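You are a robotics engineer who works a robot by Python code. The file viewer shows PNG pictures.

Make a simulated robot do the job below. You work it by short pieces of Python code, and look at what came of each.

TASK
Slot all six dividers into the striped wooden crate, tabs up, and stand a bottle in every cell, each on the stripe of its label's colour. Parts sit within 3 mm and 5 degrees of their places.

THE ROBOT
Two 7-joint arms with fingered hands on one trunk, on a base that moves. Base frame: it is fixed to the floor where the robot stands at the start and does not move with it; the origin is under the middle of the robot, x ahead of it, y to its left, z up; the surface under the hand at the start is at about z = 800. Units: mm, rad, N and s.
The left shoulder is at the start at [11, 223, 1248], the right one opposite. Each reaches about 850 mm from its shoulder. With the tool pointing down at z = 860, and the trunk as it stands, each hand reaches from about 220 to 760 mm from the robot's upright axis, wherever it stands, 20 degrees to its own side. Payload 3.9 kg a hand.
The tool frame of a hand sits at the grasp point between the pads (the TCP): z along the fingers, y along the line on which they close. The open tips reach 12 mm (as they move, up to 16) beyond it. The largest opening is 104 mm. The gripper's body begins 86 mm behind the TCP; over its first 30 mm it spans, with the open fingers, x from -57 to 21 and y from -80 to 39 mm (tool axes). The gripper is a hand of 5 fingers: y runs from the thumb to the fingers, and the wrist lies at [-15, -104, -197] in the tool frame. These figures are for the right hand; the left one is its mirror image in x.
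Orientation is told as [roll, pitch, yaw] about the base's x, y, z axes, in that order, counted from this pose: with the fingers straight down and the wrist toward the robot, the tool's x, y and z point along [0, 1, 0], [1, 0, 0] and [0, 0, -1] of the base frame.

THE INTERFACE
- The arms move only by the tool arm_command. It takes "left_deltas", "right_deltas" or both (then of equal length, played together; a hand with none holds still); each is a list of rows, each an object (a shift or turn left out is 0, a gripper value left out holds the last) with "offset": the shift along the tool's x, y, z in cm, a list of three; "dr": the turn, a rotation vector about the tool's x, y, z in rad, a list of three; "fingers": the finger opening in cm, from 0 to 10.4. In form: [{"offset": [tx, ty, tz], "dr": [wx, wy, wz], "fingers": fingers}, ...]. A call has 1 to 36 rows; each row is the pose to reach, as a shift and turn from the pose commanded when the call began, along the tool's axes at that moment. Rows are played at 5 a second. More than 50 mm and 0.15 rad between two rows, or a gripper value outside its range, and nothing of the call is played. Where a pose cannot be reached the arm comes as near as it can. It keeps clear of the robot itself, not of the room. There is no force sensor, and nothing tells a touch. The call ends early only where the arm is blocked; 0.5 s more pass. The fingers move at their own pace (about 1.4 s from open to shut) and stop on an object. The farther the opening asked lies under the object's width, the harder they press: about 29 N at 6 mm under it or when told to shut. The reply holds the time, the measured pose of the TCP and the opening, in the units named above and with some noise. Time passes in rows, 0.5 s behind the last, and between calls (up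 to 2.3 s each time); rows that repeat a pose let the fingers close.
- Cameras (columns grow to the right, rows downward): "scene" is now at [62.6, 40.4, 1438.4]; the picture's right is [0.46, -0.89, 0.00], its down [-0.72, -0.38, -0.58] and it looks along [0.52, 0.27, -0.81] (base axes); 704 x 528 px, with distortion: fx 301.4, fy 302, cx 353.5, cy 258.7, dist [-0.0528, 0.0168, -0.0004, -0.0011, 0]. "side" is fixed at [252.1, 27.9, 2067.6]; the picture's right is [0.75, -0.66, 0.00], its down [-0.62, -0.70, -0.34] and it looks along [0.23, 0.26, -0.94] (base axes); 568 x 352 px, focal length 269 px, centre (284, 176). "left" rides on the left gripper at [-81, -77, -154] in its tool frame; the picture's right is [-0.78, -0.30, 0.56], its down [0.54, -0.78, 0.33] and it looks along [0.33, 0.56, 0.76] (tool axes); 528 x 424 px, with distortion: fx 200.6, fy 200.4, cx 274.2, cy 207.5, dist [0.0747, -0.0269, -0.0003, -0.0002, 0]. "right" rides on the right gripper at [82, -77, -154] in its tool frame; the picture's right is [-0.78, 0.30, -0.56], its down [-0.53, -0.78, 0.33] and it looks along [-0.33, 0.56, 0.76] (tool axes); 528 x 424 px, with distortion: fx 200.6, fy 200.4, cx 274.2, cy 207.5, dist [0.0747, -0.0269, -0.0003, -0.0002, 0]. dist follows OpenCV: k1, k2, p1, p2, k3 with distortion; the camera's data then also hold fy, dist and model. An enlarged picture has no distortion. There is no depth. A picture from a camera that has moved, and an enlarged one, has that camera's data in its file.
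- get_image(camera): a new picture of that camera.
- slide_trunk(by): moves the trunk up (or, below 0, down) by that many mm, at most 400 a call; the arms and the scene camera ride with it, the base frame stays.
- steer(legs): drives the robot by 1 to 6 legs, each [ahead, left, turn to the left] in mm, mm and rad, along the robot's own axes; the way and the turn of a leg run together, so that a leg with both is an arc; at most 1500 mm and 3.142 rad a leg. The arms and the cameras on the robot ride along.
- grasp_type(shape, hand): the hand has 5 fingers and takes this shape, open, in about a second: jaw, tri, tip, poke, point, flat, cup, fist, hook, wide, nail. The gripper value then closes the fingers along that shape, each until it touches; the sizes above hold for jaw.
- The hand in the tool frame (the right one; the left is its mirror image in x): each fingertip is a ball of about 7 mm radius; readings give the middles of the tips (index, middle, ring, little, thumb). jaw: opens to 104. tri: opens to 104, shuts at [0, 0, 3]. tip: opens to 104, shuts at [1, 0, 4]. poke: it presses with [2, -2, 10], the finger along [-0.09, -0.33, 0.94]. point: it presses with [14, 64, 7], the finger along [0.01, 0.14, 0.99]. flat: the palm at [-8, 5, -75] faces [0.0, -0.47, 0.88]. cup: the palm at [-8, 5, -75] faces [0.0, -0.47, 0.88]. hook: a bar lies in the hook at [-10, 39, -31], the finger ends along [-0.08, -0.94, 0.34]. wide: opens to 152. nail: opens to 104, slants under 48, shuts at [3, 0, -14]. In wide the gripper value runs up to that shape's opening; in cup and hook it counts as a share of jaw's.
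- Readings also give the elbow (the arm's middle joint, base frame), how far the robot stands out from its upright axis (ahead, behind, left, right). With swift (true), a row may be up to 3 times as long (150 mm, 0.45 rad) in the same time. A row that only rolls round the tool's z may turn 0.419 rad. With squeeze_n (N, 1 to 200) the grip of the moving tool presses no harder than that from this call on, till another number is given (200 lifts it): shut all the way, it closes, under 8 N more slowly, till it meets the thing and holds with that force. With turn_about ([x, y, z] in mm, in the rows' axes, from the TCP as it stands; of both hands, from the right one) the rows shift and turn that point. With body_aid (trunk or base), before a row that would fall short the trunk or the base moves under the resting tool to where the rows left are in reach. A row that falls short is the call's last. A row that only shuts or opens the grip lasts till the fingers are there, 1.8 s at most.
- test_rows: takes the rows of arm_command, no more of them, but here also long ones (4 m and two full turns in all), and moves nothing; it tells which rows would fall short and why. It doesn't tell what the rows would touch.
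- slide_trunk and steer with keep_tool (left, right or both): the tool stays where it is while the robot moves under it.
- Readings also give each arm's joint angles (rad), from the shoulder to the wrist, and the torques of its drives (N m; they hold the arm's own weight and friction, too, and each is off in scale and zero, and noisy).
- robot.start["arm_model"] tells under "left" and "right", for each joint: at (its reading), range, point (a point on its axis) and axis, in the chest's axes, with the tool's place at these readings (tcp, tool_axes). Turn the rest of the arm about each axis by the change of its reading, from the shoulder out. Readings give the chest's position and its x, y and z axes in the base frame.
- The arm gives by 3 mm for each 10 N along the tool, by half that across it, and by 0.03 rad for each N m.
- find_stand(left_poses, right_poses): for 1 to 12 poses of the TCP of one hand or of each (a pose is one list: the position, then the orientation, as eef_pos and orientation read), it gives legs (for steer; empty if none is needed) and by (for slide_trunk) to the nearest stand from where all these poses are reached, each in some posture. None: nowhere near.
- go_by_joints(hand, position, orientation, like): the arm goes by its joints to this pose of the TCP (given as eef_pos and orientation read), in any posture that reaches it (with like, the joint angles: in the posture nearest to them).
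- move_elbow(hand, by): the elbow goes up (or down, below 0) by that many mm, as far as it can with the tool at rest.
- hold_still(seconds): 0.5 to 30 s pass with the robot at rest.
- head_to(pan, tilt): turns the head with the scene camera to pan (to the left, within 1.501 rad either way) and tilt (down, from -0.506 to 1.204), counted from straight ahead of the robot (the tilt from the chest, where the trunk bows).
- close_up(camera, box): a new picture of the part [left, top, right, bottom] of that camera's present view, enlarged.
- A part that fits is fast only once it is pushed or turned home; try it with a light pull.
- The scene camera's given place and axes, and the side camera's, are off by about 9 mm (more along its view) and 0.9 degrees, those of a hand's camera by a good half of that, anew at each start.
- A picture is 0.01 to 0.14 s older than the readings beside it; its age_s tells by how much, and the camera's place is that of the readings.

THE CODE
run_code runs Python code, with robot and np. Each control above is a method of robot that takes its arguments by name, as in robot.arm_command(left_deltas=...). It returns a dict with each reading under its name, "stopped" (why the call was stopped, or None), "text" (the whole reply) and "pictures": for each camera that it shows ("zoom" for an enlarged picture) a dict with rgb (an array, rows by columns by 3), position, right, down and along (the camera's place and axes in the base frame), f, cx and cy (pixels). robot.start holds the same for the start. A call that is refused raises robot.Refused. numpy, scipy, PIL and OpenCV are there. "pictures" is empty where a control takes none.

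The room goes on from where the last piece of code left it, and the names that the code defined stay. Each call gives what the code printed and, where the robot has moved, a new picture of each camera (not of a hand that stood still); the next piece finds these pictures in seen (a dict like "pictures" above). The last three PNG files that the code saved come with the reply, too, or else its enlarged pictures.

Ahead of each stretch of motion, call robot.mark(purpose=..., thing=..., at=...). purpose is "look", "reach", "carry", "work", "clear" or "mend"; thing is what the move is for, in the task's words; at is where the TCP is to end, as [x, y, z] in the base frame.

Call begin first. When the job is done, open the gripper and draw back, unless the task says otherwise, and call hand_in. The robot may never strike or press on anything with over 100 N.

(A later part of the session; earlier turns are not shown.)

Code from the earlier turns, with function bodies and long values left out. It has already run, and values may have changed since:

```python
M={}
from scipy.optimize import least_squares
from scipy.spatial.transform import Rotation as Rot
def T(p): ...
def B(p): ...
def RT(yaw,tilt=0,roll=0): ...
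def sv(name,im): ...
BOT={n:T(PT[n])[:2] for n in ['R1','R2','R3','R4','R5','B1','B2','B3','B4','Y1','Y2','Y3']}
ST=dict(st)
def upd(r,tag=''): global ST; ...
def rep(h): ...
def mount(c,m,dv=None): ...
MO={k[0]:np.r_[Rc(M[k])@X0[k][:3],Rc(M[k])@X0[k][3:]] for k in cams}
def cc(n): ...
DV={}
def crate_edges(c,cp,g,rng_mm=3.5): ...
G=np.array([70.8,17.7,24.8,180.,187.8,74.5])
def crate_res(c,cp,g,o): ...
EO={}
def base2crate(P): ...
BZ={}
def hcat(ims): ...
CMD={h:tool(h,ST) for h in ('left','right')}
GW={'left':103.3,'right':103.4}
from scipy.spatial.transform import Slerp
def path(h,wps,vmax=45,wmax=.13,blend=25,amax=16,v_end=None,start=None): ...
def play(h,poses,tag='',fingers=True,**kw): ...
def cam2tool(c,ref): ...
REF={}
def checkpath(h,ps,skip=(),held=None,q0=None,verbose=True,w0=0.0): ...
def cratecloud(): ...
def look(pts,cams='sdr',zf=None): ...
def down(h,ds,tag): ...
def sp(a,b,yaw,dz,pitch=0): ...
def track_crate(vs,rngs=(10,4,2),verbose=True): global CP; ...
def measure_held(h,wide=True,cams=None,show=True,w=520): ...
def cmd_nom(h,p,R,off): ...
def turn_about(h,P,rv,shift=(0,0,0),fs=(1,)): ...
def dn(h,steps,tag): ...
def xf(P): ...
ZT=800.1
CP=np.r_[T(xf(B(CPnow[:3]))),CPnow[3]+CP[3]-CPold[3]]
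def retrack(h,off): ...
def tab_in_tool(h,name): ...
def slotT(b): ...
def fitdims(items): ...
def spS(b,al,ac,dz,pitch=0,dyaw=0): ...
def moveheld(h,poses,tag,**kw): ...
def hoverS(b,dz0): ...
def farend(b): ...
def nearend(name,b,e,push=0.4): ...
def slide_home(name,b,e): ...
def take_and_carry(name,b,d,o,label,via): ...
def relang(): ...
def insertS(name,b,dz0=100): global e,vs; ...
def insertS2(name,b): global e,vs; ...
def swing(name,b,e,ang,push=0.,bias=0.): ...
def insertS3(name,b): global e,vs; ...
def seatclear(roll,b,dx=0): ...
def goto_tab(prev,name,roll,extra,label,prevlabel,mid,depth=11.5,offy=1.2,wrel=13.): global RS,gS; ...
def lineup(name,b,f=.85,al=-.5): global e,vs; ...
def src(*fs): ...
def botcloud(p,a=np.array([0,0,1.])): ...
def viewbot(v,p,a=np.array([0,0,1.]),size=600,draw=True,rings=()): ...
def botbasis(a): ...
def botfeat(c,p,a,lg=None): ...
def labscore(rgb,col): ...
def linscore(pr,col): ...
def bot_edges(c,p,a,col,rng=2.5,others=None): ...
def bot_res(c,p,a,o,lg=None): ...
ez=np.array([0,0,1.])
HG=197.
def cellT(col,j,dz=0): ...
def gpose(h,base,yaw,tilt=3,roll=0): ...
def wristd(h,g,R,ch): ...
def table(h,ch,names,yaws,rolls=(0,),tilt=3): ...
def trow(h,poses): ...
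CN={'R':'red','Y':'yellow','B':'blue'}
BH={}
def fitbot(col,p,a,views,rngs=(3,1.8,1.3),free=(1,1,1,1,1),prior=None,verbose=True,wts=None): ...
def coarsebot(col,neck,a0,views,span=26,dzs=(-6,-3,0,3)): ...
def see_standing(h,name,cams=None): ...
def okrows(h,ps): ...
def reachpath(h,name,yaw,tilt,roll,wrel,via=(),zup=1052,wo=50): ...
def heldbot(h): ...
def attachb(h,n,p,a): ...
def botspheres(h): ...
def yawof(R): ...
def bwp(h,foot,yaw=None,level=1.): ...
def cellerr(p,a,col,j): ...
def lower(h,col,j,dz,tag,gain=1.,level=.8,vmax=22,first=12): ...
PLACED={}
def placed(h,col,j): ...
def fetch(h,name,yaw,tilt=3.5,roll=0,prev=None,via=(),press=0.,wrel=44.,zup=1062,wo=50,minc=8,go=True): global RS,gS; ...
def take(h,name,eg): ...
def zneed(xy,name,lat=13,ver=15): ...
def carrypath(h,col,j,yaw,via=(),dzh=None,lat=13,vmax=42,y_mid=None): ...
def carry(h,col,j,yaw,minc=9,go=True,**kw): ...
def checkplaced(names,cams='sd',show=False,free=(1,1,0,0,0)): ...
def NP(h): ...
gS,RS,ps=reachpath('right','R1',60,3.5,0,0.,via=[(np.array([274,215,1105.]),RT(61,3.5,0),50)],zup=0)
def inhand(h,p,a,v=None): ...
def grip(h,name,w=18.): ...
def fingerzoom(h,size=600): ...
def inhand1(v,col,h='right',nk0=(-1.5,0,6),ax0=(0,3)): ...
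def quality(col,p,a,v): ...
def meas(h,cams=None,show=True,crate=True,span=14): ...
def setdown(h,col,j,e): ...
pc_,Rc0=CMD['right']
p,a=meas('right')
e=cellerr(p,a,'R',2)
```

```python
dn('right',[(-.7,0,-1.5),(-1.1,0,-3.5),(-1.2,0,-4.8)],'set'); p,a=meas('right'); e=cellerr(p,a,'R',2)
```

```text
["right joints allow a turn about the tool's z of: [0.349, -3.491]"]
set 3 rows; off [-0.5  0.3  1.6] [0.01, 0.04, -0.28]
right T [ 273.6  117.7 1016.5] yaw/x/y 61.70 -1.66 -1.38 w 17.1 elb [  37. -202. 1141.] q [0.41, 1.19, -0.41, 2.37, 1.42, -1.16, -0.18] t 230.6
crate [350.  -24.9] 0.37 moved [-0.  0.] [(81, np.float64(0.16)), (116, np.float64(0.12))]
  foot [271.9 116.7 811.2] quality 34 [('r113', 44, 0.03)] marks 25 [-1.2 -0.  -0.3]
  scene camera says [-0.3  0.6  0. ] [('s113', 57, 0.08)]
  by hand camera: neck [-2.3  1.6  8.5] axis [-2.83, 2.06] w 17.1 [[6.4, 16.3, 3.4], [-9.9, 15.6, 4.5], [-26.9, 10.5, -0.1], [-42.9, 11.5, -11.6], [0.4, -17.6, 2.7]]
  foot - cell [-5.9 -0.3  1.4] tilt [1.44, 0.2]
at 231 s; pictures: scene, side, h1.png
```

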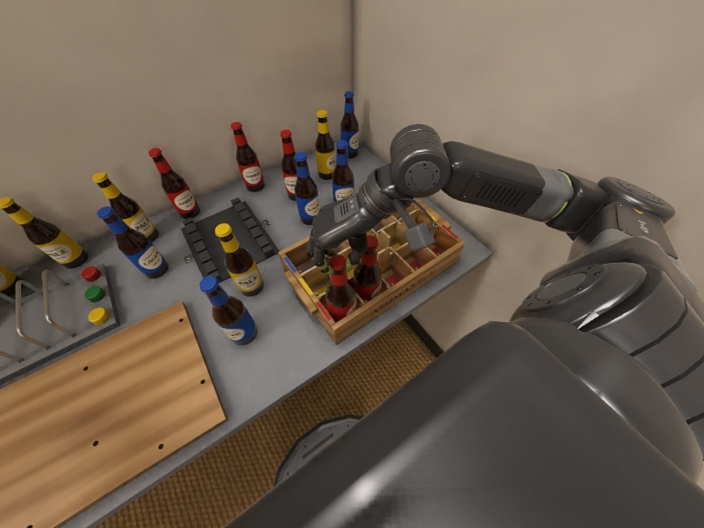

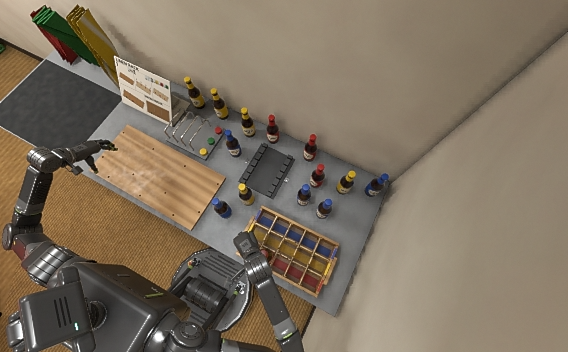

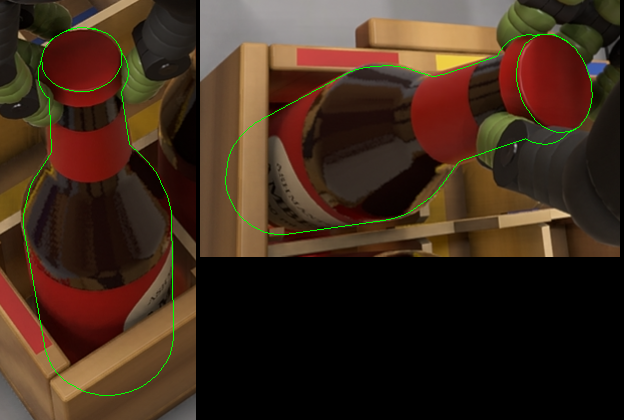

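```python
robot.mark(purpose='mend',thing='red-label bottle',at=(CMD['right'][0]-[0,0,8]).round().tolist())
f=T(p); nk=T(p+a*HG); pc_,Rc0=CMD['right']; sh_=B(np.r_[(f-nk)[:2]*.8,-.6])
play('right',[(pc_+sh_*.5,Rc0,14.7),(pc_+sh_,Rc0,14.7),(pc_+sh_,Rc0,36.)],'straighten')
BOT['R1']=f[:2].copy(); BZ['R1']=810.2; PLACED['R1']=('R',2)
def neck_in_tool(h,name,show=True):
    "standing bottle by the hand camera alone, in the tool frame; and the shift of the hand that centres it"
    p=B([*BOT[name],BZ.get(name,ZT)]); v=look(botcloud(p),h[0])[0]; DV[v]=np.zeros(6)
    p,a=fitbot(name[0],p,ez,[v],rngs=(4,2),free=(1,1,0,0,0),verbose=False); p,a=fitbot(name[0],p,a,[v],rngs=(2,1.5,1.2),verbose=False)
    pc,R_=cam2tool(M[v],REF[h]); nk=R_.T@(p+a*HG-pc); print('  neck in tool',nk,'foot',T(p),'tilt',np.degrees(T(a)[:2]).round(2).tolist(),fitbot.info,'q %.0f'%quality(name[0],p,a,v))
    if show: sv('h1',viewbot(v,p,a,450))
    return nk,p,a
nk,p,a=neck_in_tool('right','R1'); checkplaced(['R1','R3'])
```

```text
["right joints allow a turn about the tool's z of: [0.349, -3.491]"]
straighten 3 rows; off [-1.7  0.3 -0.9] [-0.09, 0.1, -0.4]
right T [ 268.4  117.1 1013.4] yaw/x/y 61.59 -1.66 -1.26 w 35.0 elb [  31. -208. 1142.] q [0.39, 1.21, -0.41, 2.38, 1.41, -1.15, -0.17] t 232.4
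  neck in tool [-2.2  1.7  6.6] foot [273.4 117.5 810.3] tilt [0.09, 0.01] [('r114', 49, 0.06)] q 35
crate [350. -25.] 0.37 moved [-0. -0.] [(84, np.float64(0.17)), (116, np.float64(0.13))]
   R1 ('R', 2) off [-5.8  0.1  0.3] tilt 0.0 [('s115', 57, 0.04), ('d115', 0, 0)]
   R3 ('R', 1) off [ 2.  -0.3  0.3] tilt 0.0 [('s115', 30, 0.07), ('d115', 18, 1.0)]
at 232 s; pictures: scene, right, side, h1.png
```

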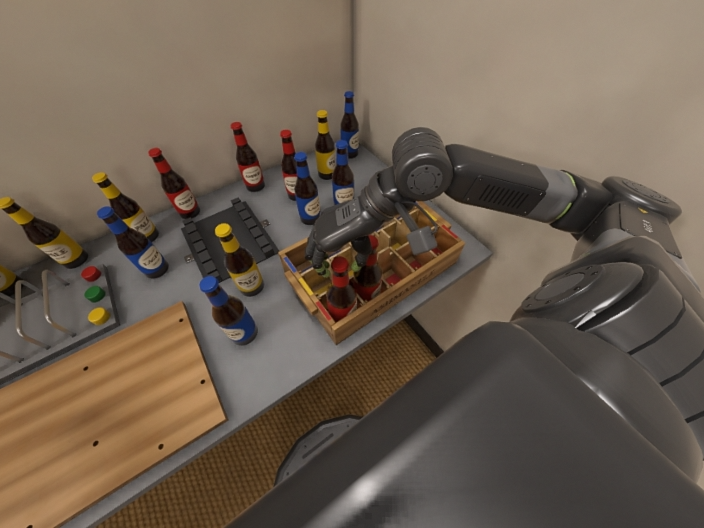

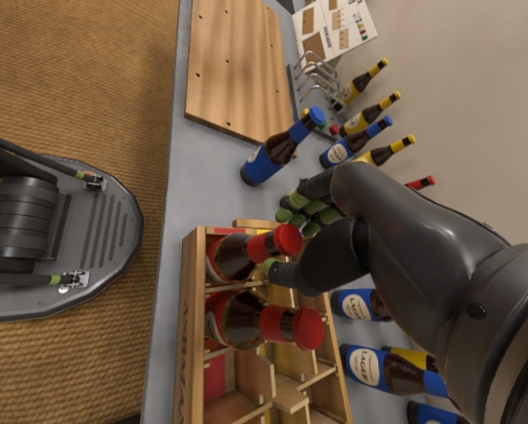

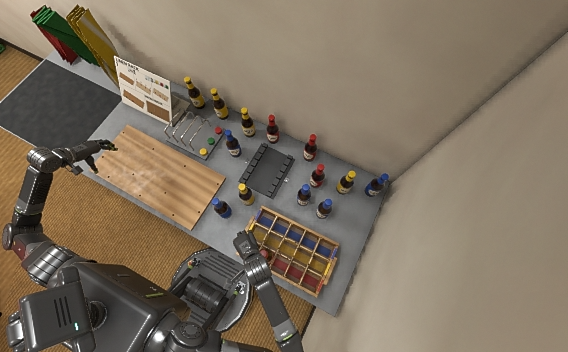

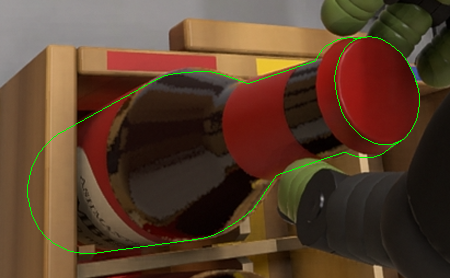

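```python
NK=np.array([-.8,1.2,0.5]); WG=14.5
def centre_rows(h,nk,Rnew=None,w=None):
    pc_,R_=CMD[h]; Rn=R_ if Rnew is None else Rnew; s=np.array([1 if h=='right' else -1,1,1]); pn=pc_+R_@nk-Rn@(NK*s)
    Rm=Slerp([0,1],Rot.from_matrix([R_,Rn]))(.6).as_matrix(); return [(pc_+(pn-pc_)*.6,Rm,w),(pn,Rn,w)]
play('right',centre_rows('right',nk,RT(62,3.3,0),36.),'regrip'); nk,p,a=neck_in_tool('right','R1',False)
if abs(nk[0]-NK[0])<1.4 and abs(nk[1]-NK[1])<2.5:
    play('right',[(CMD['right'][0].copy(),CMD['right'][1],WG)],'close'); attachb('right','R1',p,a); p,a=meas('right',show=False); e=cellerr(p,a,'R',2)
    robot.mark(purpose='carry',thing='red-label bottle',at=(CMD['right'][0]-B([e[0],e[1],0])).round().tolist())
    dn('right',[(0,0,2.),(-.3*e[0],-.3*e[1],4.),(-.7*e[0],-.7*e[1],4.5),(-.95*e[0],-.95*e[1],4.5),(-e[0],-e[1],4.5)],'centre'); p,a=meas('right'); e=cellerr(p,a,'R',2)
    upd(robot.hold_still(seconds=1.05),'hold'); p,a=meas('right'); e=cellerr(p,a,'R',2)
```

```text
["right joints allow a turn about the tool's z of: [0.349, -3.491]"]
regrip 2 rows; off [-0.7  0.1  0.2] [-0.26, -0.05, -0.27]
right T [ 271.   116.7 1008.4] yaw/x/y 61.73 -0.17 -3.09 w 35.1 elb [  26. -205. 1144.] q [0.34, 1.22, -0.4, 2.36, 1.44, -1.09, -0.21] t 233.2
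  neck in tool [-1.4 -0.   0.2] foot [274.1 117.2 811.6] tilt [0.02, -0.0] [('r116', 48, 0.05)] q 37
["right joints allow a turn about the tool's z of: [0.349, -3.491]"]
close 1 rows; off [-1.1  0.1  0.2] [-0.32, -0.15, -0.39]
right T [ 270.7  116.7 1008.4] yaw/x/y 61.61 -0.29 -3.09 w 17.8 elb [  26. -205. 1144.] q [0.34, 1.22, -0.4, 2.36, 1.44, -1.09, -0.21] t 234.6
crate [350.1 -24.9] 0.37 moved [0. 0.] [(79, np.float64(0.15)), (116, np.float64(0.12))]
r117 few marks 18
  foot [274.3 118.1 811.7] quality 33 [('r117', 47, 0.04)] marks 0 [0. 0. 0.]
  scene camera says [-2.7  0.2  0. ] [('s117', 50, 0.12)]
  by hand camera: neck [-1.8  1.9  0.2] axis [-0.34, 3.41] w 17.8 [[5.8, 17.0, 3.9], [-11.6, 17.0, 3.1], [-26.9, 11.0, 1.4], [-41.7, 12.4, -12.1], [0.2, -17.2, 2.1]]
  foot - cell [-3.6  1.2  1.8] tilt [0.27, 0.16]
["right joints allow a turn about the tool's z of: [0.349, -3.491]"]
centre 5 rows; off [-1.5 -1.6 -0.9] [-0.19, -0.03, -0.33]
right T [ 273.9  113.8 1011.8] yaw/x/y 61.67 -0.11 -3.15 w 16.0 elb [  28. -212. 1145.] q [0.36, 1.22, -0.39, 2.35, 1.46, -1.1, -0.22] t 236.1
crate [350.  -24.9] 0.37 moved [-0.  0.] [(85, np.float64(0.15)), (118, np.float64(0.12))]
r118 few marks 23
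  foot [274.3 114.3 813.7] quality 33 [('r118', 47, 0.07)] marks 0 [-0.5 -0.4 -0.5]
  scene camera says [-0.2  0.3  0. ] [('s118', 58, 0.11)]
  by hand camera: neck [-1.9  1.4  1.5] axis [-0.78, 3.54] w 16.0 [[5.9, 15.6, 3.8], [-11.0, 16.8, 3.4], [-26.9, 9.3, 1.4], [-41.9, 10.5, -11.5], [-0.1, -18.3, 3.2]]
  foot - cell [-3.6 -2.6  3.9] tilt [0.83, 0.19]
crate [350.1 -24.9] 0.36 moved [ 0. -0.] [(84, np.float64(0.17)), (115, np.float64(0.16))]
r119 few marks 22
  foot [275.9 115.2 813.6] quality 33 [('r119', 48, 0.06)] marks 0 [-0.4 -0.4 -0.5]
  scene camera says [-0.2  0.4  0. ] [('s119', 58, 0.07)]
  by hand camera: neck [-1.8  0.6  1.6] axis [-0.44, 2.95] w 16.6 [[5.6, 16.1, 4.6], [-11.0, 16.8, 3.4], [-26.9, 9.3, 1.4], [-41.9, 10.5, -11.5], [-0.1, -18.3, 3.2]]
  foot - cell [-2.  -1.8  3.8] tilt [0.24, -0.19]
at 237 s; pictures: scene, right, side, h1.png
```

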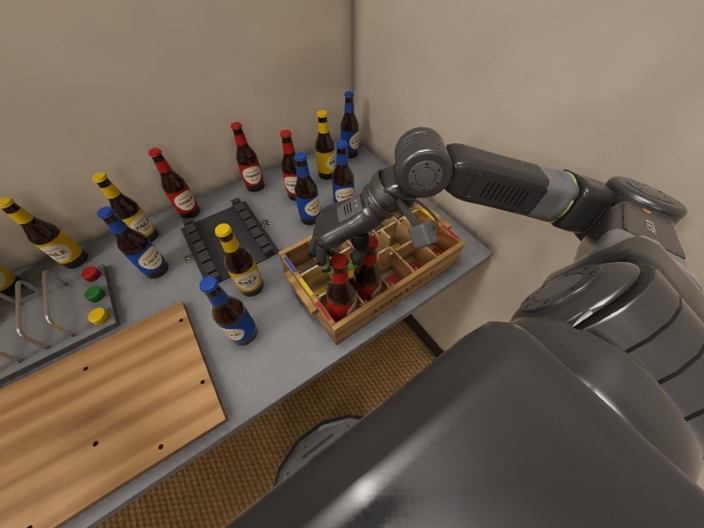

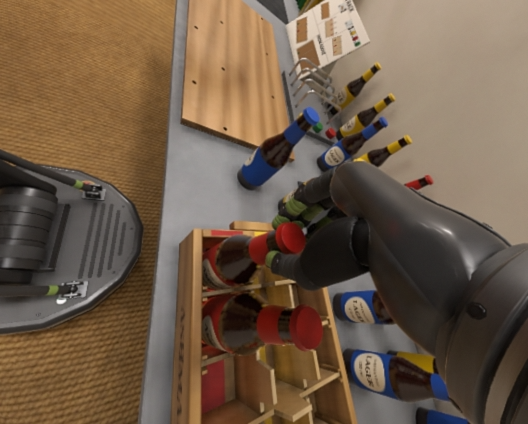

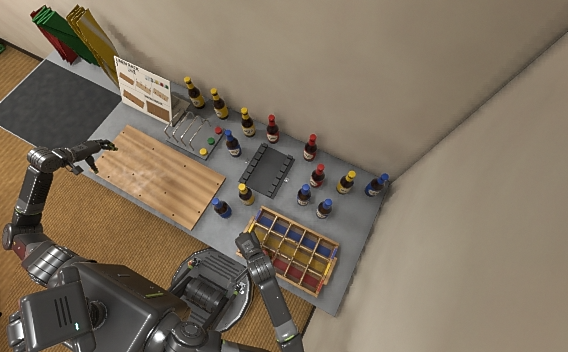

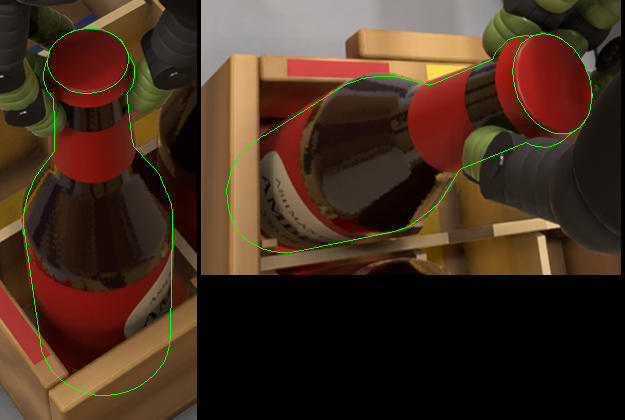

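```python
def joint(h,col,p,a,vs,skip=()):
    "bottle pose together with the small pose errors of the views, tied to the crate's marks and to bottles that stand still"
    vh=[v for v in vs if v[0]==h[0]][0]; use=[vh]+[v for v in vs if v[0]=='s']; sp={v:np.r_[[1.3]*3,[.002]*3] if v==vh else np.r_[[.5]*3,[.001]*3] for v in use}
    others=[k for k in BOT if k not in skip and np.hypot(*(BOT[k]-T(p)[:2]))<330]
    for rg in (2.5,1.4):
        OB={v:bot_edges(cc(v),p,a,col,rg) for v in use}; OC={v:crate_edges(cc(v),CP,G,rg+.5) for v in use}
        OB={v:o if len(o)>=14 else o[:0] for v,o in OB.items()}
        ON=[(B([*BOT[k],BZ.get(k,ZT)]),bot_edges(cc(vh),B([*BOT[k],BZ.get(k,ZT)]),ez,k[0],rg)) for k in others]; ON=[(q,o) for q,o in ON if len(o)>=20][:6]
        def unp(x): p2=p+x[:3]; a2=p+a*HG+[x[3],x[4],x[2]]-p2; return p2,a2/np.linalg.norm(a2)
        def res(x):
            p2,a2=unp(x); r=[]; pr=[x[:5]/30]
            for i,v in enumerate(use):
                d=x[5+6*i:11+6*i]; c=mount(M[v],MO[v[0]],d); r+=[bot_res(c,p2,a2,OB[v])/(.15 if v==vh else .25),crate_res(c,CP,G,OC[v])/.5]; pr.append(d/sp[v])
                if v==vh: r+=[bot_res(c,q,ez,o)/1.2 for q,o in ON]
            r=np.concatenate(r); return np.concatenate([np.sign(r)*np.sqrt(np.log1p(r*r))]+pr)
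        x0=np.concatenate([np.zeros(5)]+[DV[v] for v in use]); so=least_squares(res,x0,x_scale=np.concatenate([np.ones(5)]+[sp[v] for v in use]),max_nfev=25)
        p,a=unp(so.x)
        for i,v in enumerate(use): DV[v]=so.x[5+6*i:11+6*i]
    sd=np.sqrt(np.diag(np.linalg.inv(so.jac.T@so.jac)))[:3]
    joint.txt='edges %s marks %s others %d med %s sd %s dv %s'%([len(OB[v]) for v in use],[len(OC[v]) for v in use],len(ON),[float(np.median(np.abs(bot_res(cc(v),p,a,OB[v]))).round(2)) if len(OB[v]) else 0 for v in use],sd.round(2).tolist(),DV[vh][:3])
    return p,a
def register(v,verbose=False):
    DV[v]=np.zeros(6)
    for rg in (4,2):
        o=crate_edges(cc(v),CP,G,rg)
        if len(o)<25: return
        sp=np.r_[[.7]*3,[.0015]*3]*(.3 if v[0]=='d' else 1)
        def res(x):
            r=crate_res(mount(M[v],MO[v[0]],x),CP,G,o)/.5; return np.r_[np.sign(r)*np.sqrt(np.log1p(r*r)),x/sp]
        DV[v]=least_squares(res,DV[v],x_scale=sp).x
    EO[v]=o
def meas(h,cams=None,show=True,span=14,crate=True):
    n=BH[h][0]; p0,a0=heldbot(h); pts=botcloud(p0,a0); col=n[0]
    vs=look(np.vstack([pts,cratecloud(),cratecloud()+[0,0,140]]),cams or 'sd'+h[0]); old=CP.copy()
    if any(v[0]=='d' for v in vs): track_crate(vs,rngs=(4,2),verbose=False)
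    if np.abs(CP-old)[:2].max()>.4: print('CRATE MOVED',(CP-old)[:2])
    for v in vs: register(v)
    vh=[v for v in vs if v[0]==h[0]][0]; nk=p0+a0*HG; C=[]
    for p,a in ((p0,a0),coarsebot(col,nk,a0,[vh],span,(-6,-4,-2,0,2,4)),coarsebot(col,nk,a0,[v for v in vs if v[0]!='d'],span)):
        p,a=fitbot(col,p,a,[vh],rngs=(3,2,1.5,1.2),verbose=False); C.append((quality(col,p,a,vh),p,a))
    meas.q,p1,a1=max(C,key=lambda c:c[0]); p,a=joint(h,col,p1,a1,vs,(n,)); print('  q %.0f'%meas.q,joint.txt,'joint-hand',T(p-p1))
    attachb(h,n,p,a); meas.vs=vs; meas.nk,meas.ax=inhand(h,p,a,vh)
    if show: sv('h1',hcat([viewbot(v,p,a,420) for v in vs if v[0]!='d']))
    return p,a
BOT['R3']=cellT('R',1)[:2]+[2.1,-.4]
p,a=meas('right',show=False); e=cellerr(p,a,'R',2)
dn('right',[(-.6*e[0],-.6*e[1],-.3),(-.9*e[0],-.9*e[1],-1.5),(-.9*e[0],-.9*e[1],-e[2]),(-.9*e[0],-.9*e[1],-e[2]-1.2)],'set'); p,a=meas('right'); e=cellerr(p,a,'R',2)
```

```text
q 34 edges [50, 60] marks [22, 84] others 2 med [0.05, 0.11] sd [0.18, 0.12, 0.28] dv [-0.8 -0.6 -0.6] joint-hand [-0.1  0.4 -0.1]
  by hand camera: neck [-1.8  0.8  1.8] axis [-0.49, 2.96] w 16.6 [[5.6, 16.1, 4.6], [-11.0, 16.8, 3.4], [-26.9, 9.3, 1.4], [-41.9, 10.5, -11.5], [-0.1, -18.3, 3.2]]
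  foot - cell [-2.  -1.6  3.6] tilt [0.23, -0.16]
["right joints allow a turn about the tool's z of: [0.524, -3.491]"]
set 4 rows; off [-0.8 -0.9  0.5] [-0.24, -0.13, -0.33]
right T [ 276.3  116.  1008.4] yaw/x/y 61.67 -0.23 -3.15 w 16.6 elb [  29. -206. 1140.] q [0.36, 1.2, -0.4, 2.34, 1.45, -1.1, -0.22] t 238.5
  q 34 edges [51, 58] marks [23, 78] others 2 med [0.05, 0.08] sd [0.18, 0.15, 0.29] dv [-1.1 -1.1 -0.9] joint-hand [-0.1  0.2  0.1]
  by hand camera: neck [-1.9  1.   1.4] axis [-1.12, 3.05] w 16.6 [[5.6, 16.1, 4.6], [-11.2, 15.9, 4.5], [-26.9, 9.3, 1.4], [-41.9, 10.5, -11.5], [-0.1, -18.3, 3.2]]
  foot - cell [-1.1  0.9  0.4] tilt [0.76, -0.38]
at 239 s; pictures: scene, right, side, h1.png
```

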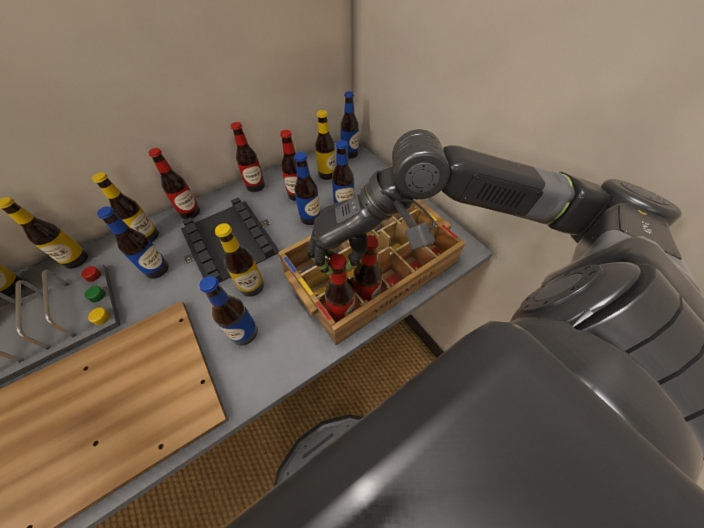

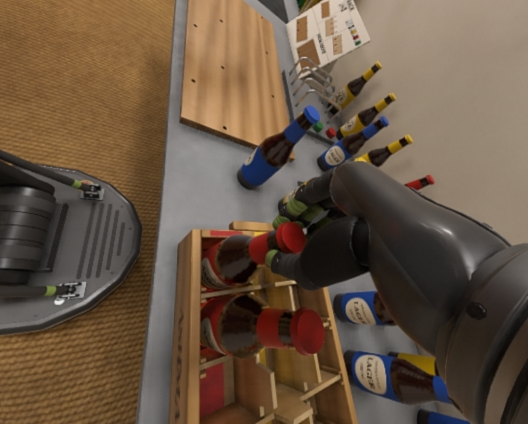

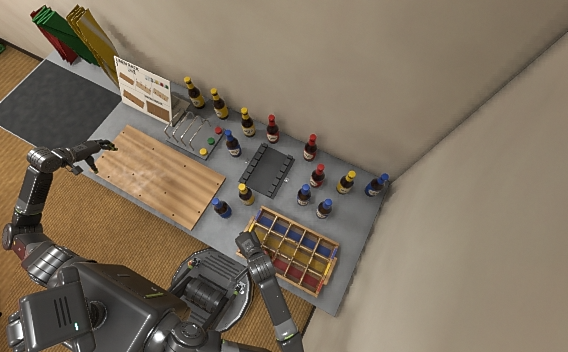

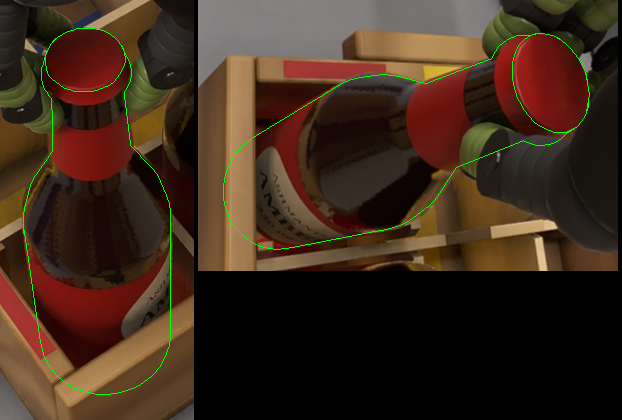

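```python
def NP(h): return NK*[1 if h=='right' else -1,1,1]
def fetch(h,name,yaw,tilt=3.3,roll=0,prev=None,via=(),wrel=42.,zup=1060,wo=48,minc=8,go=True,press=.8):
    global gS,RS
    c0=CMD[h]; p0=c0[0].copy(); rel=[]
    if prev:
        p,a=heldbot(h); s=-(a*[1,1,0])*HG*.8; s=s if np.linalg.norm(s)>1.2 else 0*s; p0=p0+s-[0,0,press]
        rel=([(p0,c0[1],WG)] if press or np.any(s) else [])+[(p0,c0[1],wrel)]
    CMD[h]=(p0,c0[1]); gS,RS,ps=reachpath(h,name,yaw,tilt,roll,wrel if prev else GW[h],via,zup if prev else 0,wo); CMD[h]=c0
    q,best,e_=checkpath(h,ps,()); ok=okrows(h,rel+ps)
    oth=min(v[0] for k,v in best.items() if k not in (name,prev)); own=min(v[0] for k,v in best.items() if k in (name,prev))
    if not(ok and e_<1 and oth>minc and own>1.5) or not go: print('not moved',ok,e_,oth,own); return None
    if prev:
        robot.mark(purpose='clear',thing=CN[prev[0]]+'-label bottle',at=B(np.r_[T(p0)[:2],zup]).round().tolist()); play(h,rel,'release'); BH.pop(h,None)
    robot.mark(purpose='reach',thing=CN[name[0]]+'-label bottle',at=B(gS).round().tolist())
    play(h,ps,'to'+name); return neck_in_tool(h,name)
def take(h,name,seen_):
    nk,p,a=seen_; d=(nk-NP(h))*[1 if h=='right' else -1,1,1]
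    if d[0]<-1.1 or d[0]>1.3 or abs(d[1])>2.4 or abs(d[2])>3:
        pc_,R_=CMD[h]; play(h,[(pc_+R_@(nk-NP(h))*.9,R_,None)],'centre',fingers=False); nk,p,a=neck_in_tool(h,name,False); d=(nk-NP(h))*[1 if h=='right' else -1,1,1]
        if d[0]<-1.6 or d[0]>1.9 or abs(d[1])>3: return False
    play(h,[(CMD[h][0].copy(),CMD[h][1],WG)],'close'); attachb(h,name,B([*BOT[name],BZ.get(name,ZT)])-[0,0,1],ez)
    nk,p,a=neck_in_tool(h,name,False); F=np.array(ST[h+'_fingertips']); print('  ',ST[h+'_grip_width'],F.tolist())
    return abs(F[0,1]-F[1,1])<3.6 and 14.5<ST[h+'_grip_width']<21.5 and -3.6<nk[0]*(1 if h=='right' else -1)<1.5
def lower(h,col,j,dz,tag,gain=1.,level=.5,vmax=22,first=14,swing=.5):
    "down into the cell; aims at a point between foot and neck, as the foot may swing"
    p,a=heldbot(h); c=cellT(col,j); lean=T(a)[:2]*HG; e=T(p)[:2]+lean*swing-c[:2]; pc_,R_=CMD[h]; nk=p+a*HG
    Rn=Rot.from_rotvec(np.cross(a,ez)*level*(1-swing)).as_matrix()@R_; n1=T(nk)-np.r_[e*gain+(-lean*level*(1-swing)*-1)*1,0]
    z0=T(p)[2]; z1=c[2]+dz; zm=max(z0-first,(z0+z1)/2); off=T(Rn@R_.T@(nk-pc_))
    ps=path(h,[(n1-off+[0,0,zm-z0],Rn,None),(n1-off+[0,0,z1-z0],Rn,None)],vmax=vmax,wmax=.05,blend=6,amax=8,v_end=2.2)
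    play(h,ps,tag,fingers=False)
placed('right','R',2)
s_=fetch('right','Y1',20,prev='R1')
```

```text
11 rows; ik err 0.0 limit margins [1.55, 0.83, 1.69, 0.16, 1.32, 0.45, 2.38] end elbow [ 213.  -30. 1069.] [('R1', 4.7, 't3', [275.0, 118.0, 1023.0]), ('Y1', 7.3, 'i3', [474.0, 253.0, 1012.0]), ('R3', 26.0, 't3', [275.0, 118.0, 1023.0]), ('wallR', 72.8, 'arm', [275.0, 118.0, 1023.0])]
["right joints allow a turn about the tool's z of: [0.349, -3.491]"]
release 2 rows; off [-0.6 -1.6  0.3] [-0.24, -0.13, -0.33]
right T [ 274.4  116.3 1007.4] yaw/x/y 61.67 -0.23 -3.15 w 41.2 elb [  28. -208. 1139.] q [0.35, 1.21, -0.4, 2.34, 1.44, -1.1, -0.22] t 240.2
["right joints allow a turn about the tool's z of: [2.443, -3.316]"]
toY1 11 rows; off [-0.2 -0.1  0.7] [0.1, 0.07, 0.03]
right T [473.7 252.7 998.2] yaw/x/y 20.03 0.11 -3.27 w 47.3 elb [ 210.  -30. 1069.] q [0.89, 0.45, -0.86, 1.82, 0.6, -1.44, 0.61] t 243.5
  neck in tool [-1.   1.3  0. ] foot [476.  251.6 799.5] tilt [0.02, 0.05] [('r122', 70, 0.03)] q 62
at 244 s; pictures: scene, right, side, h1.png
```

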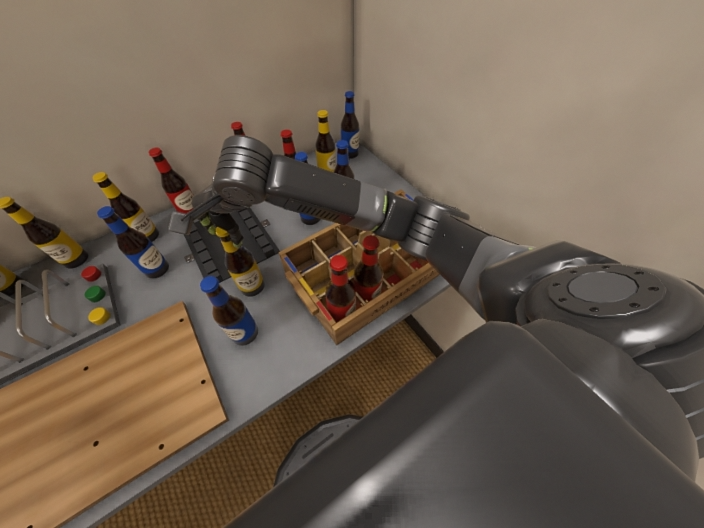

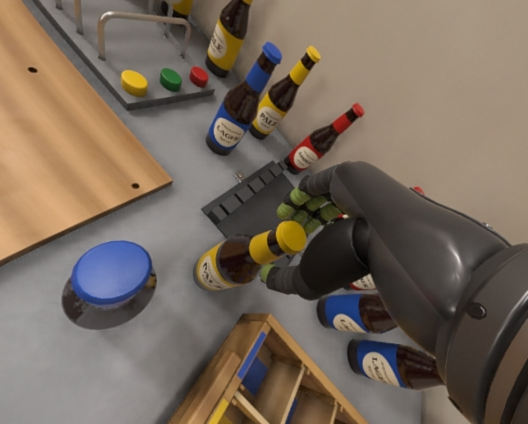

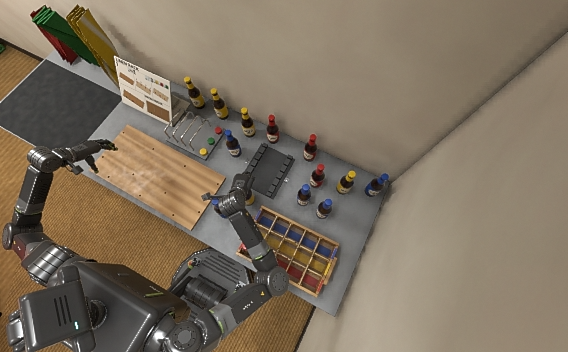

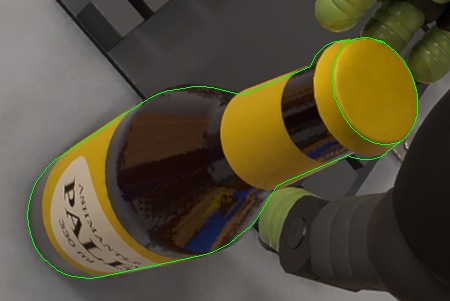

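```python
def off71(p,col,j):
    c=base2crate(p[None])[0]; return float(np.hypot(c[0]-71*'RYB'.index(col)+71,c[1]-71*j))
def recentre(h,col,j):
    p,a=heldbot(h); e=T(p)-cellT(col,j); ex=e[:2]+T(a)[:2]*HG*.5; up=4.6-e[2]
    dn(h,[(0,0,up*.55),(-.35*ex[0],-.35*ex[1],up),(-.8*ex[0],-.8*ex[1],up),(-ex[0],-ex[1],up)],'centre'); p,a=meas(h,show=False); e=cellerr(p,a,col,j); return settle(h,col,j)
def settle(h,col,j):
    p,a=heldbot(h); e=T(p)-cellT(col,j); ex=(e[:2]+T(a)[:2]*HG*.4)*.85
    dn(h,[(-.6*ex[0],-.6*ex[1],-.1*e[2]),(-ex[0],-ex[1],-.45*e[2]),(-ex[0],-ex[1],-e[2]+.2),(-ex[0],-ex[1],-e[2]-1.)],'set'); p,a=meas(h); e=cellerr(p,a,col,j); setdown.e=e; return p,a,e
def goodseat(h,col,j):
    p,a=heldbot(h); e=T(p)-cellT(col,j); ok=off71(p,col,j)<2.25 and e[2]<1.5 and np.degrees(np.hypot(*a[:2]))<1.6 and meas.q>16
    print('  off the middle %.1f'%off71(p,col,j),'ok' if ok else 'NOT ok')
    if ok: placed(h,col,j)
    return ok
def setdown(h,col,j,e):
    if e is None: return 'not carried'
    if np.abs(e[:2]).max()>9 or meas.q<30 or meas.nk[2]>8: return 'hover'
    lower(h,col,j,52,'enter',gain=.9); p,a=meas(h); e=cellerr(p,a,col,j); setdown.e=e
    if not(np.abs(e[:2]).max()<6.2 and abs(e[2]-52)<3.5 and meas.q>22): return 'enter'
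    lower(h,col,j,-1.,'set',gain=.85); p,a=meas(h); e=cellerr(p,a,col,j); setdown.e=e
    return 'done' if goodseat(h,col,j) else 'set'
checkplaced(['R1','R3'])
if take('right','Y1',s_):
    e=carry('right','Y',-1,3,via=[(420,60),(400,-50)]); print(setdown('right','Y',-1,e))
```

```text
crate [350. -25.] 0.37 moved [ 0. -0.] [(63, np.float64(0.09)), (113, np.float64(0.15))]
   R1 ('R', 2) off [-1.2  0.9  0.3] tilt 0.0 [('s123', 57, 0.02), ('d123', 6, 0.46)]
   R3 ('R', 1) off [ 1.9 -0.3  0.3] tilt 0.0 [('s123', 51, 0.04), ('d123', 0, 0)]
["right joints allow a turn about the tool's z of: [2.443, -3.316]"]
close 1 rows; off [-0.5 -0.1  0.6] [0.12, 0.02, 0.03]
right T [473.4 252.8 998.1] yaw/x/y 20.03 0.11 -3.32 w 18.6 elb [ 210.  -30. 1069.] q [0.89, 0.45, -0.86, 1.82, 0.59, -1.44, 0.61] t 244.9
  neck in tool [-1.1  3.5 -0.3] foot [476.3 251.2 799.9] tilt [0.42, 0.33] [('r124', 68, 0.02)] q 61
   18.6 [[7.3, 18.4, 3.6], [-12.7, 18.0, 3.9], [-28.2, 12.6, 1.1], [-42.6, 15.1, -11.3], [-0.2, -14.5, 1.7]]
foot heights [(0, 854), (19, 898), (151, 925), (200, 929), (312, 941), (367, 946), (379, 947)] hover 925
15 rows; ik err 0.0 limit margins [1.27, 0.83, 1.71, 0.4, 1.56, 0.29, 2.39] end elbow [   2. -214. 1146.] [('held-S4', 16.0, '', [349.0, -95.0, 1123.0]), ('held-S3', 16.4, '', [349.0, -95.0, 1123.0]), ('held-rack', 19.7, '', [474.0, 253.0, 1009.0]), ('held-crate', 27.3, '', [459.0, 200.0, 1109.0])]
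4 rows; ik err 0.0 limit margins [1.02, 1.35, 2.17, 0.37, 1.64, 0.5, 2.65] end elbow [ -16. -196. 1099.] [('wallR', 65.8, 'arm', [349.0, -95.0, 1123.0]), ('S4', 89.8, 'm3', [349.0, -95.0, 1008.0]), ('S3', 90.9, 'i3', [349.0, -95.0, 1008.0]), ('A', 99.3, 'i3', [349.0, -95.0, 1008.0])]
["right joints allow a turn about the tool's z of: [1.047, -3.316]"]
carryY1 15 rows; off [ 0.4 -0.4  1.9] [-0.25, 0.37, -0.12]
right T [ 349.7  -95.7 1125.3] yaw/x/y 2.88 -0.23 -2.92 w 18.7 elb [   2. -216. 1145.] q [0.16, 1.22, 0.34, 2.11, 1.23, -1.52, 0.35] t 249.2
[[6.3, 18.2, 3.2], [-10.6, 17.4, 3.3], [-28.2, 12.6, 1.1], [-42.6, 15.1, -11.3], [-0.3, -16.0, 2.7]]
  q 59 edges [71, 79] marks [127, 94] others 3 med [0.04, 0.08] sd [0.1, 0.08, 0.18] dv [-0.1  0.2 -0. ] joint-hand [-0.   0.1  0. ]
  by hand camera: neck [-1.4  3.   1. ] axis [-1.09, 2.71] w 18.7 [[6.3, 18.2, 3.2], [-10.6, 17.4, 3.3], [-28.2, 12.6, 1.1], [-42.6, 15.1, -11.3], [-0.3, -16.0, 2.7]]
  foot - cell [  2.    2.6 117.5] tilt [-0.2, -0.89]
["right joints allow a turn about the tool's z of: [1.047, -3.316]"]
enter 6 rows; off [ 0.1 -1.8  1.5] [-0.03, 0.32, -0.06]
right T [ 348.   -97.3 1059.4] yaw/x/y 2.94 -0.23 -2.92 w 18.7 elb [ -15. -196. 1096.] q [-0.02, 1.07, 0.39, 2.13, 1.08, -1.45, 0.28] t 250.7
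  q 53 edges [68, 74] marks [104, 92] others 3 med [0.06, 0.1] sd [0.08, 0.08, 0.18] dv [0.2 0.7 0. ] joint-hand [-0.  -0.1  0.1]
  by hand camera: neck [-1.3  2.9  0.9] axis [-0.02, 2.65] w 18.7 [[6.3, 18.2, 3.2], [-10.6, 17.4, 3.3], [-28.2, 12.6, 1.1], [-42.6, 15.1, -11.3], [-0.3, -16.0, 2.7]]
  foot - cell [ 1.1 -1.9 51.2] tilt [-0.29, 0.19]
["right joints allow a turn about the tool's z of: [1.047, -3.491]"]
set 5 rows; off [-0.3 -1.2  3.5] [-0.12, 0.13, 0.11]
right T [ 347.3  -95.4 1009.2] yaw/x/y 3.11 -0.29 -3.04 w 18.6 elb [ -34. -179. 1073.] q [-0.11, 0.98, 0.37, 2.13, 0.97, -1.36, 0.23] t 252.3
  q 40 edges [59, 56] marks [93, 90] others 3 med [0.07, 0.1] sd [0.12, 0.15, 0.22] dv [-0.7 -0.2 -0.4] joint-hand [ 0.1  0.3 -0.2]
  by hand camera: neck [-1.9  2.9  0.9] axis [0.11, 3.23] w 18.6 [[5.5, 16.7, 4.1], [-12.1, 17.2, 3.1], [-28.2, 12.6, 1.1], [-42.6, 15.1, -11.3], [-1.8, -15.9, 2.8]]
  foot - cell [-1.3 -1.3  0.3] tilt [0.18, 0.35]
  off the middle 1.9 ok
done
at 252 s; pictures: scene, right, side, h1.png
```

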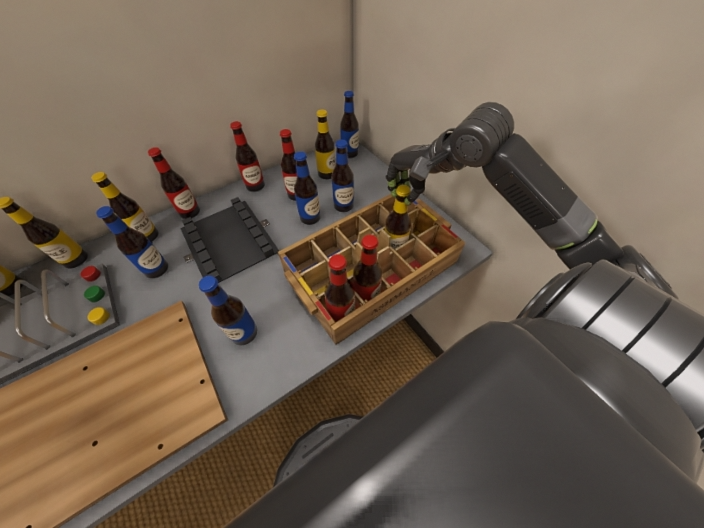

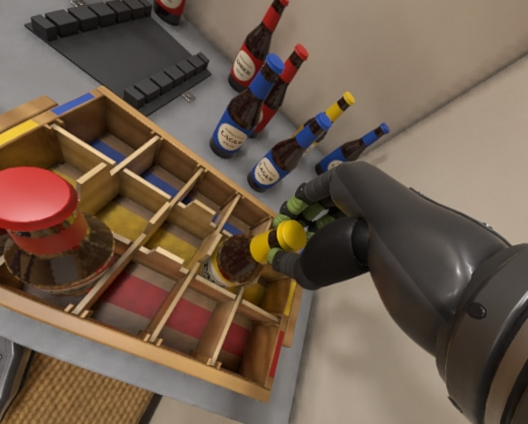

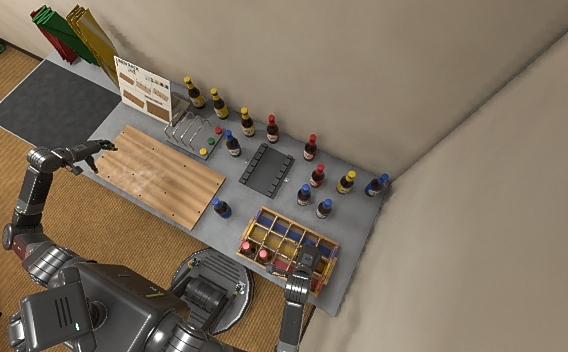

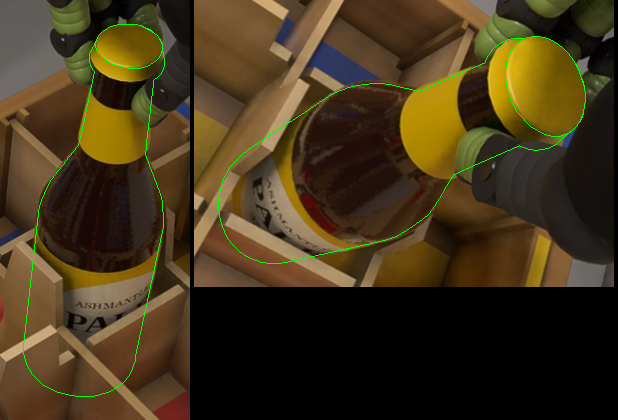

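```python
s_=fetch('right','B3',-3,prev='Y1')
if s_:
    checkplaced(['Y1'])
    if take('right','B3',s_):
        e=carry('right','B',-1,0); print(setdown('right','B',-1,e))
```

```text
11 rows; ik err 0.0 limit margins [1.06, 1.11, 2.17, 0.37, 1.82, 0.57, 2.67] end elbow [ 173. -112. 1095.] [('Y1', 4.5, 'm3', [348.0, -94.0, 1020.0]), ('B3', 7.2, 'i3', [577.0, -93.0, 1011.0]), ('B2', 79.0, 'i2', [577.0, -93.0, 998.0]), ('wallR', 79.4, 'arm', [381.0, -94.0, 1059.0])]
["right joints allow a turn about the tool's z of: [1.047, -3.491]"]
release 2 rows; off [-1.8  0.2 -0.2] [-0.18, 0.12, 0.1]
right T [ 345.8  -94.  1004.7] yaw/x/y 3.11 -0.34 -3.04 w 42.5 elb [ -31. -182. 1068.] q [-0.12, 0.97, 0.37, 2.13, 0.97, -1.35, 0.22] t 254.3
["right joints allow a turn about the tool's z of: [1.92, -1.047]"]
toB3 11 rows; off [-2.3 -2.4  2.3] [0.12, 0.09, -0.06]
right T [575.1 -95.  999.8] yaw/x/y -3.06 0.11 -3.21 w 47.6 elb [ 169. -116. 1095.] q [0.86, 0.72, -0.4, 1.26, 0.74, -1.23, 0.14] t 257.6
  neck in tool [1.1 2.8 2. ] foot [578.4 -93.4 800.9] tilt [0.01, -0.01] [('r128', 68, 0.03)] q 64
crate [350.  -24.9] 0.37 moved [ 0.  -0.1] [(90, np.float64(0.15)), (92, np.float64(0.17))]
   Y1 ('Y', -1) off [-1.4 -0.8  0.3] tilt 0.0 [('s129', 61, 0.1), ('d129', 11, 0.24)]
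["right joints allow a turn about the tool's z of: [1.745, -1.047]"]
centre 1 rows; off [-2.4 -1.5  0.8] [0.12, 0.09, -0.06]
right T [576.5 -92.4 997.1] yaw/x/y -3.06 0.11 -3.21 w 47.6 elb [ 173. -112. 1099.] q [0.86, 0.72, -0.41, 1.26, 0.74, -1.23, 0.14] t 258.2
  neck in tool [-1.2  1.2  0.8] foot [579.2 -93.6 801.1] tilt [0.02, 0.06] [('r130', 68, 0.02)] q 64
["right joints allow a turn about the tool's z of: [1.745, -1.047]"]
close 1 rows; off [-2.6 -1.6  0.9] [0.12, 0.09, -0.17]
right T [576.3 -92.5 997.2] yaw/x/y -3.17 0.11 -3.21 w 18.6 elb [ 173. -113. 1096.] q [0.86, 0.72, -0.41, 1.26, 0.74, -1.23, 0.14] t 259.8
  neck in tool [-1.1  1.5  0.7] foot [579.2 -93.6 801.3] tilt [0.04, 0.07] [('r131', 66, 0.03)] q 61
   18.6 [[6.8, 15.4, 3.3], [-11.0, 17.1, 3.7], [-28.0, 11.3, 0.4], [-43.0, 13.5, -12.0], [-0.3, -16.3, 2.3]]
foot heights [(0, 854), (54, 899), (144, 946), (156, 947)] hover 925
10 rows; ik err 0.0 limit margins [1.78, 1.11, 2.15, 0.6, 1.82, 0.36, 2.66] end elbow [  81. -193. 1129.] [('held-Y1', 14.6, '', [422.0, -93.0, 1122.0]), ('held-crate', 29.6, '', [515.0, -92.0, 1105.0]), ('held-A', 37.2, '', [422.0, -93.0, 1122.0]), ('held-S4', 37.4, '', [422.0, -93.0, 1122.0])]
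4 rows; ik err 0.0 limit margins [1.42, 1.41, 2.47, 0.58, 1.83, 0.42, 2.66] end elbow [  53. -191. 1104.] [('Y1', 12.9, 't2', [422.0, -93.0, 1007.0]), ('wallR', 87.9, 'arm', [422.0, -93.0, 1111.0]), ('S3', 91.7, 't3', [422.0, -93.0, 1007.0]), ('S4', 93.1, 't3', [422.0, -93.0, 1007.0])]
["right joints allow a turn about the tool's z of: [2.793, -3.142]"]
carryB3 10 rows; off [ 0.2 -0.8 -1.7] [-0.06, -0.08, -0.03]
right T [ 422.3  -93.7 1120.5] yaw/x/y -0.03 -0.06 -3.38 w 14.5 elb [  77. -186. 1125.] q [0.61, 1.06, -0.08, 1.91, 1.03, -1.57, 0.33] t 263.1
[[6.7, 16.0, 5.7], [-11.7, 16.2, 5.8], [-27.9, 8.1, 1.7], [-43.2, 10.1, -12.0], [-0.3, -21.3, 3.7]]
  q 54 edges [64, 73] marks [121, 94] others 4 med [0.04, 0.03] sd [0.09, 0.07, 0.16] dv [-0.5  1.2 -0.3] joint-hand [-0.1  0.2 -0.1]
  by hand camera: neck [-2.9 -0.8  9.8] axis [-1.37, 2.45] w 14.5 [[6.7, 16.0, 5.7], [-11.7, 16.2, 5.8], [-27.9, 8.1, 1.7], [-43.2, 10.1, -12.0], [-0.3, -21.3, 3.7]]
  foot - cell [  3.2   3.8 102.1] tilt [-0.89, -1.35]
hover
at 263 s; pictures: scene, right, side, h1.png
```

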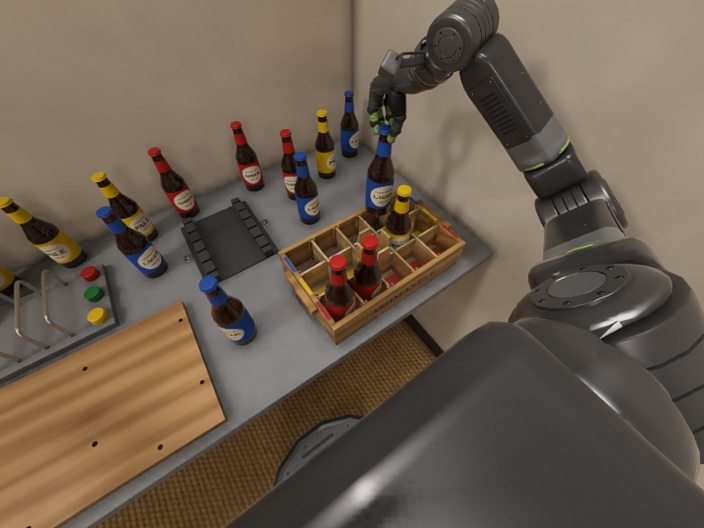

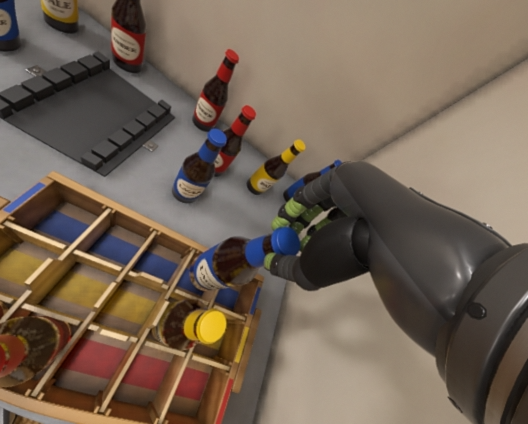

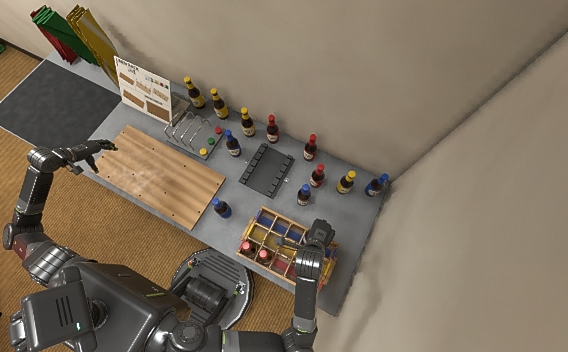

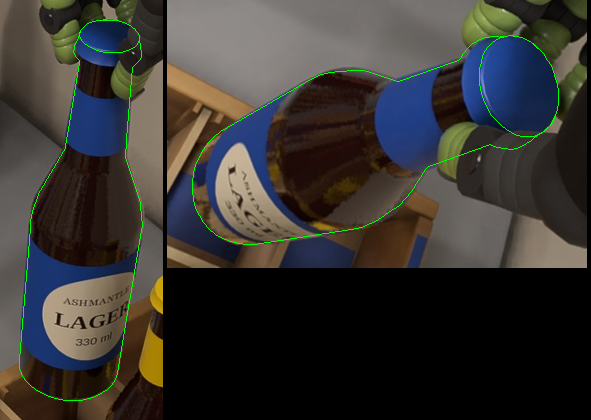

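```python
lower('right','B',-1,52,'enter',gain=.9,level=0,vmax=14,swing=.6); p,a=meas('right'); e=cellerr(p,a,'B',-1)
```

```text
["right joints allow a turn about the tool's z of: [2.618, -3.142]"]
enter 5 rows; off [ 0.2 -1.6 -2. ] [-0.06, -0.2, 0.08]
right T [ 421.   -95.4 1070.1] yaw/x/y 0.08 -0.06 -3.50 w 15.3 elb [  53. -190. 1110.] q [0.43, 1.06, -0.02, 1.92, 0.99, -1.45, 0.32] t 264.7
  q 50 edges [63, 68] marks [102, 93] others 4 med [0.06, 0.03] sd [0.09, 0.07, 0.16] dv [-1.2  0.5  1.5] joint-hand [-0.1  0.   0. ]
  by hand camera: neck [-3.2  0.1  9.1] axis [-1.47, 3.05] w 15.3 [[6.7, 16.0, 5.7], [-10.9, 16.2, 3.7], [-27.9, 8.1, 1.7], [-43.2, 10.1, -12.0], [-0.5, -19.0, 2.8]]
  foot - cell [ 0.1  1.9 54.7] tilt [-0.31, -1.47]
at 265 s; pictures: scene, right, side, h1.png
```

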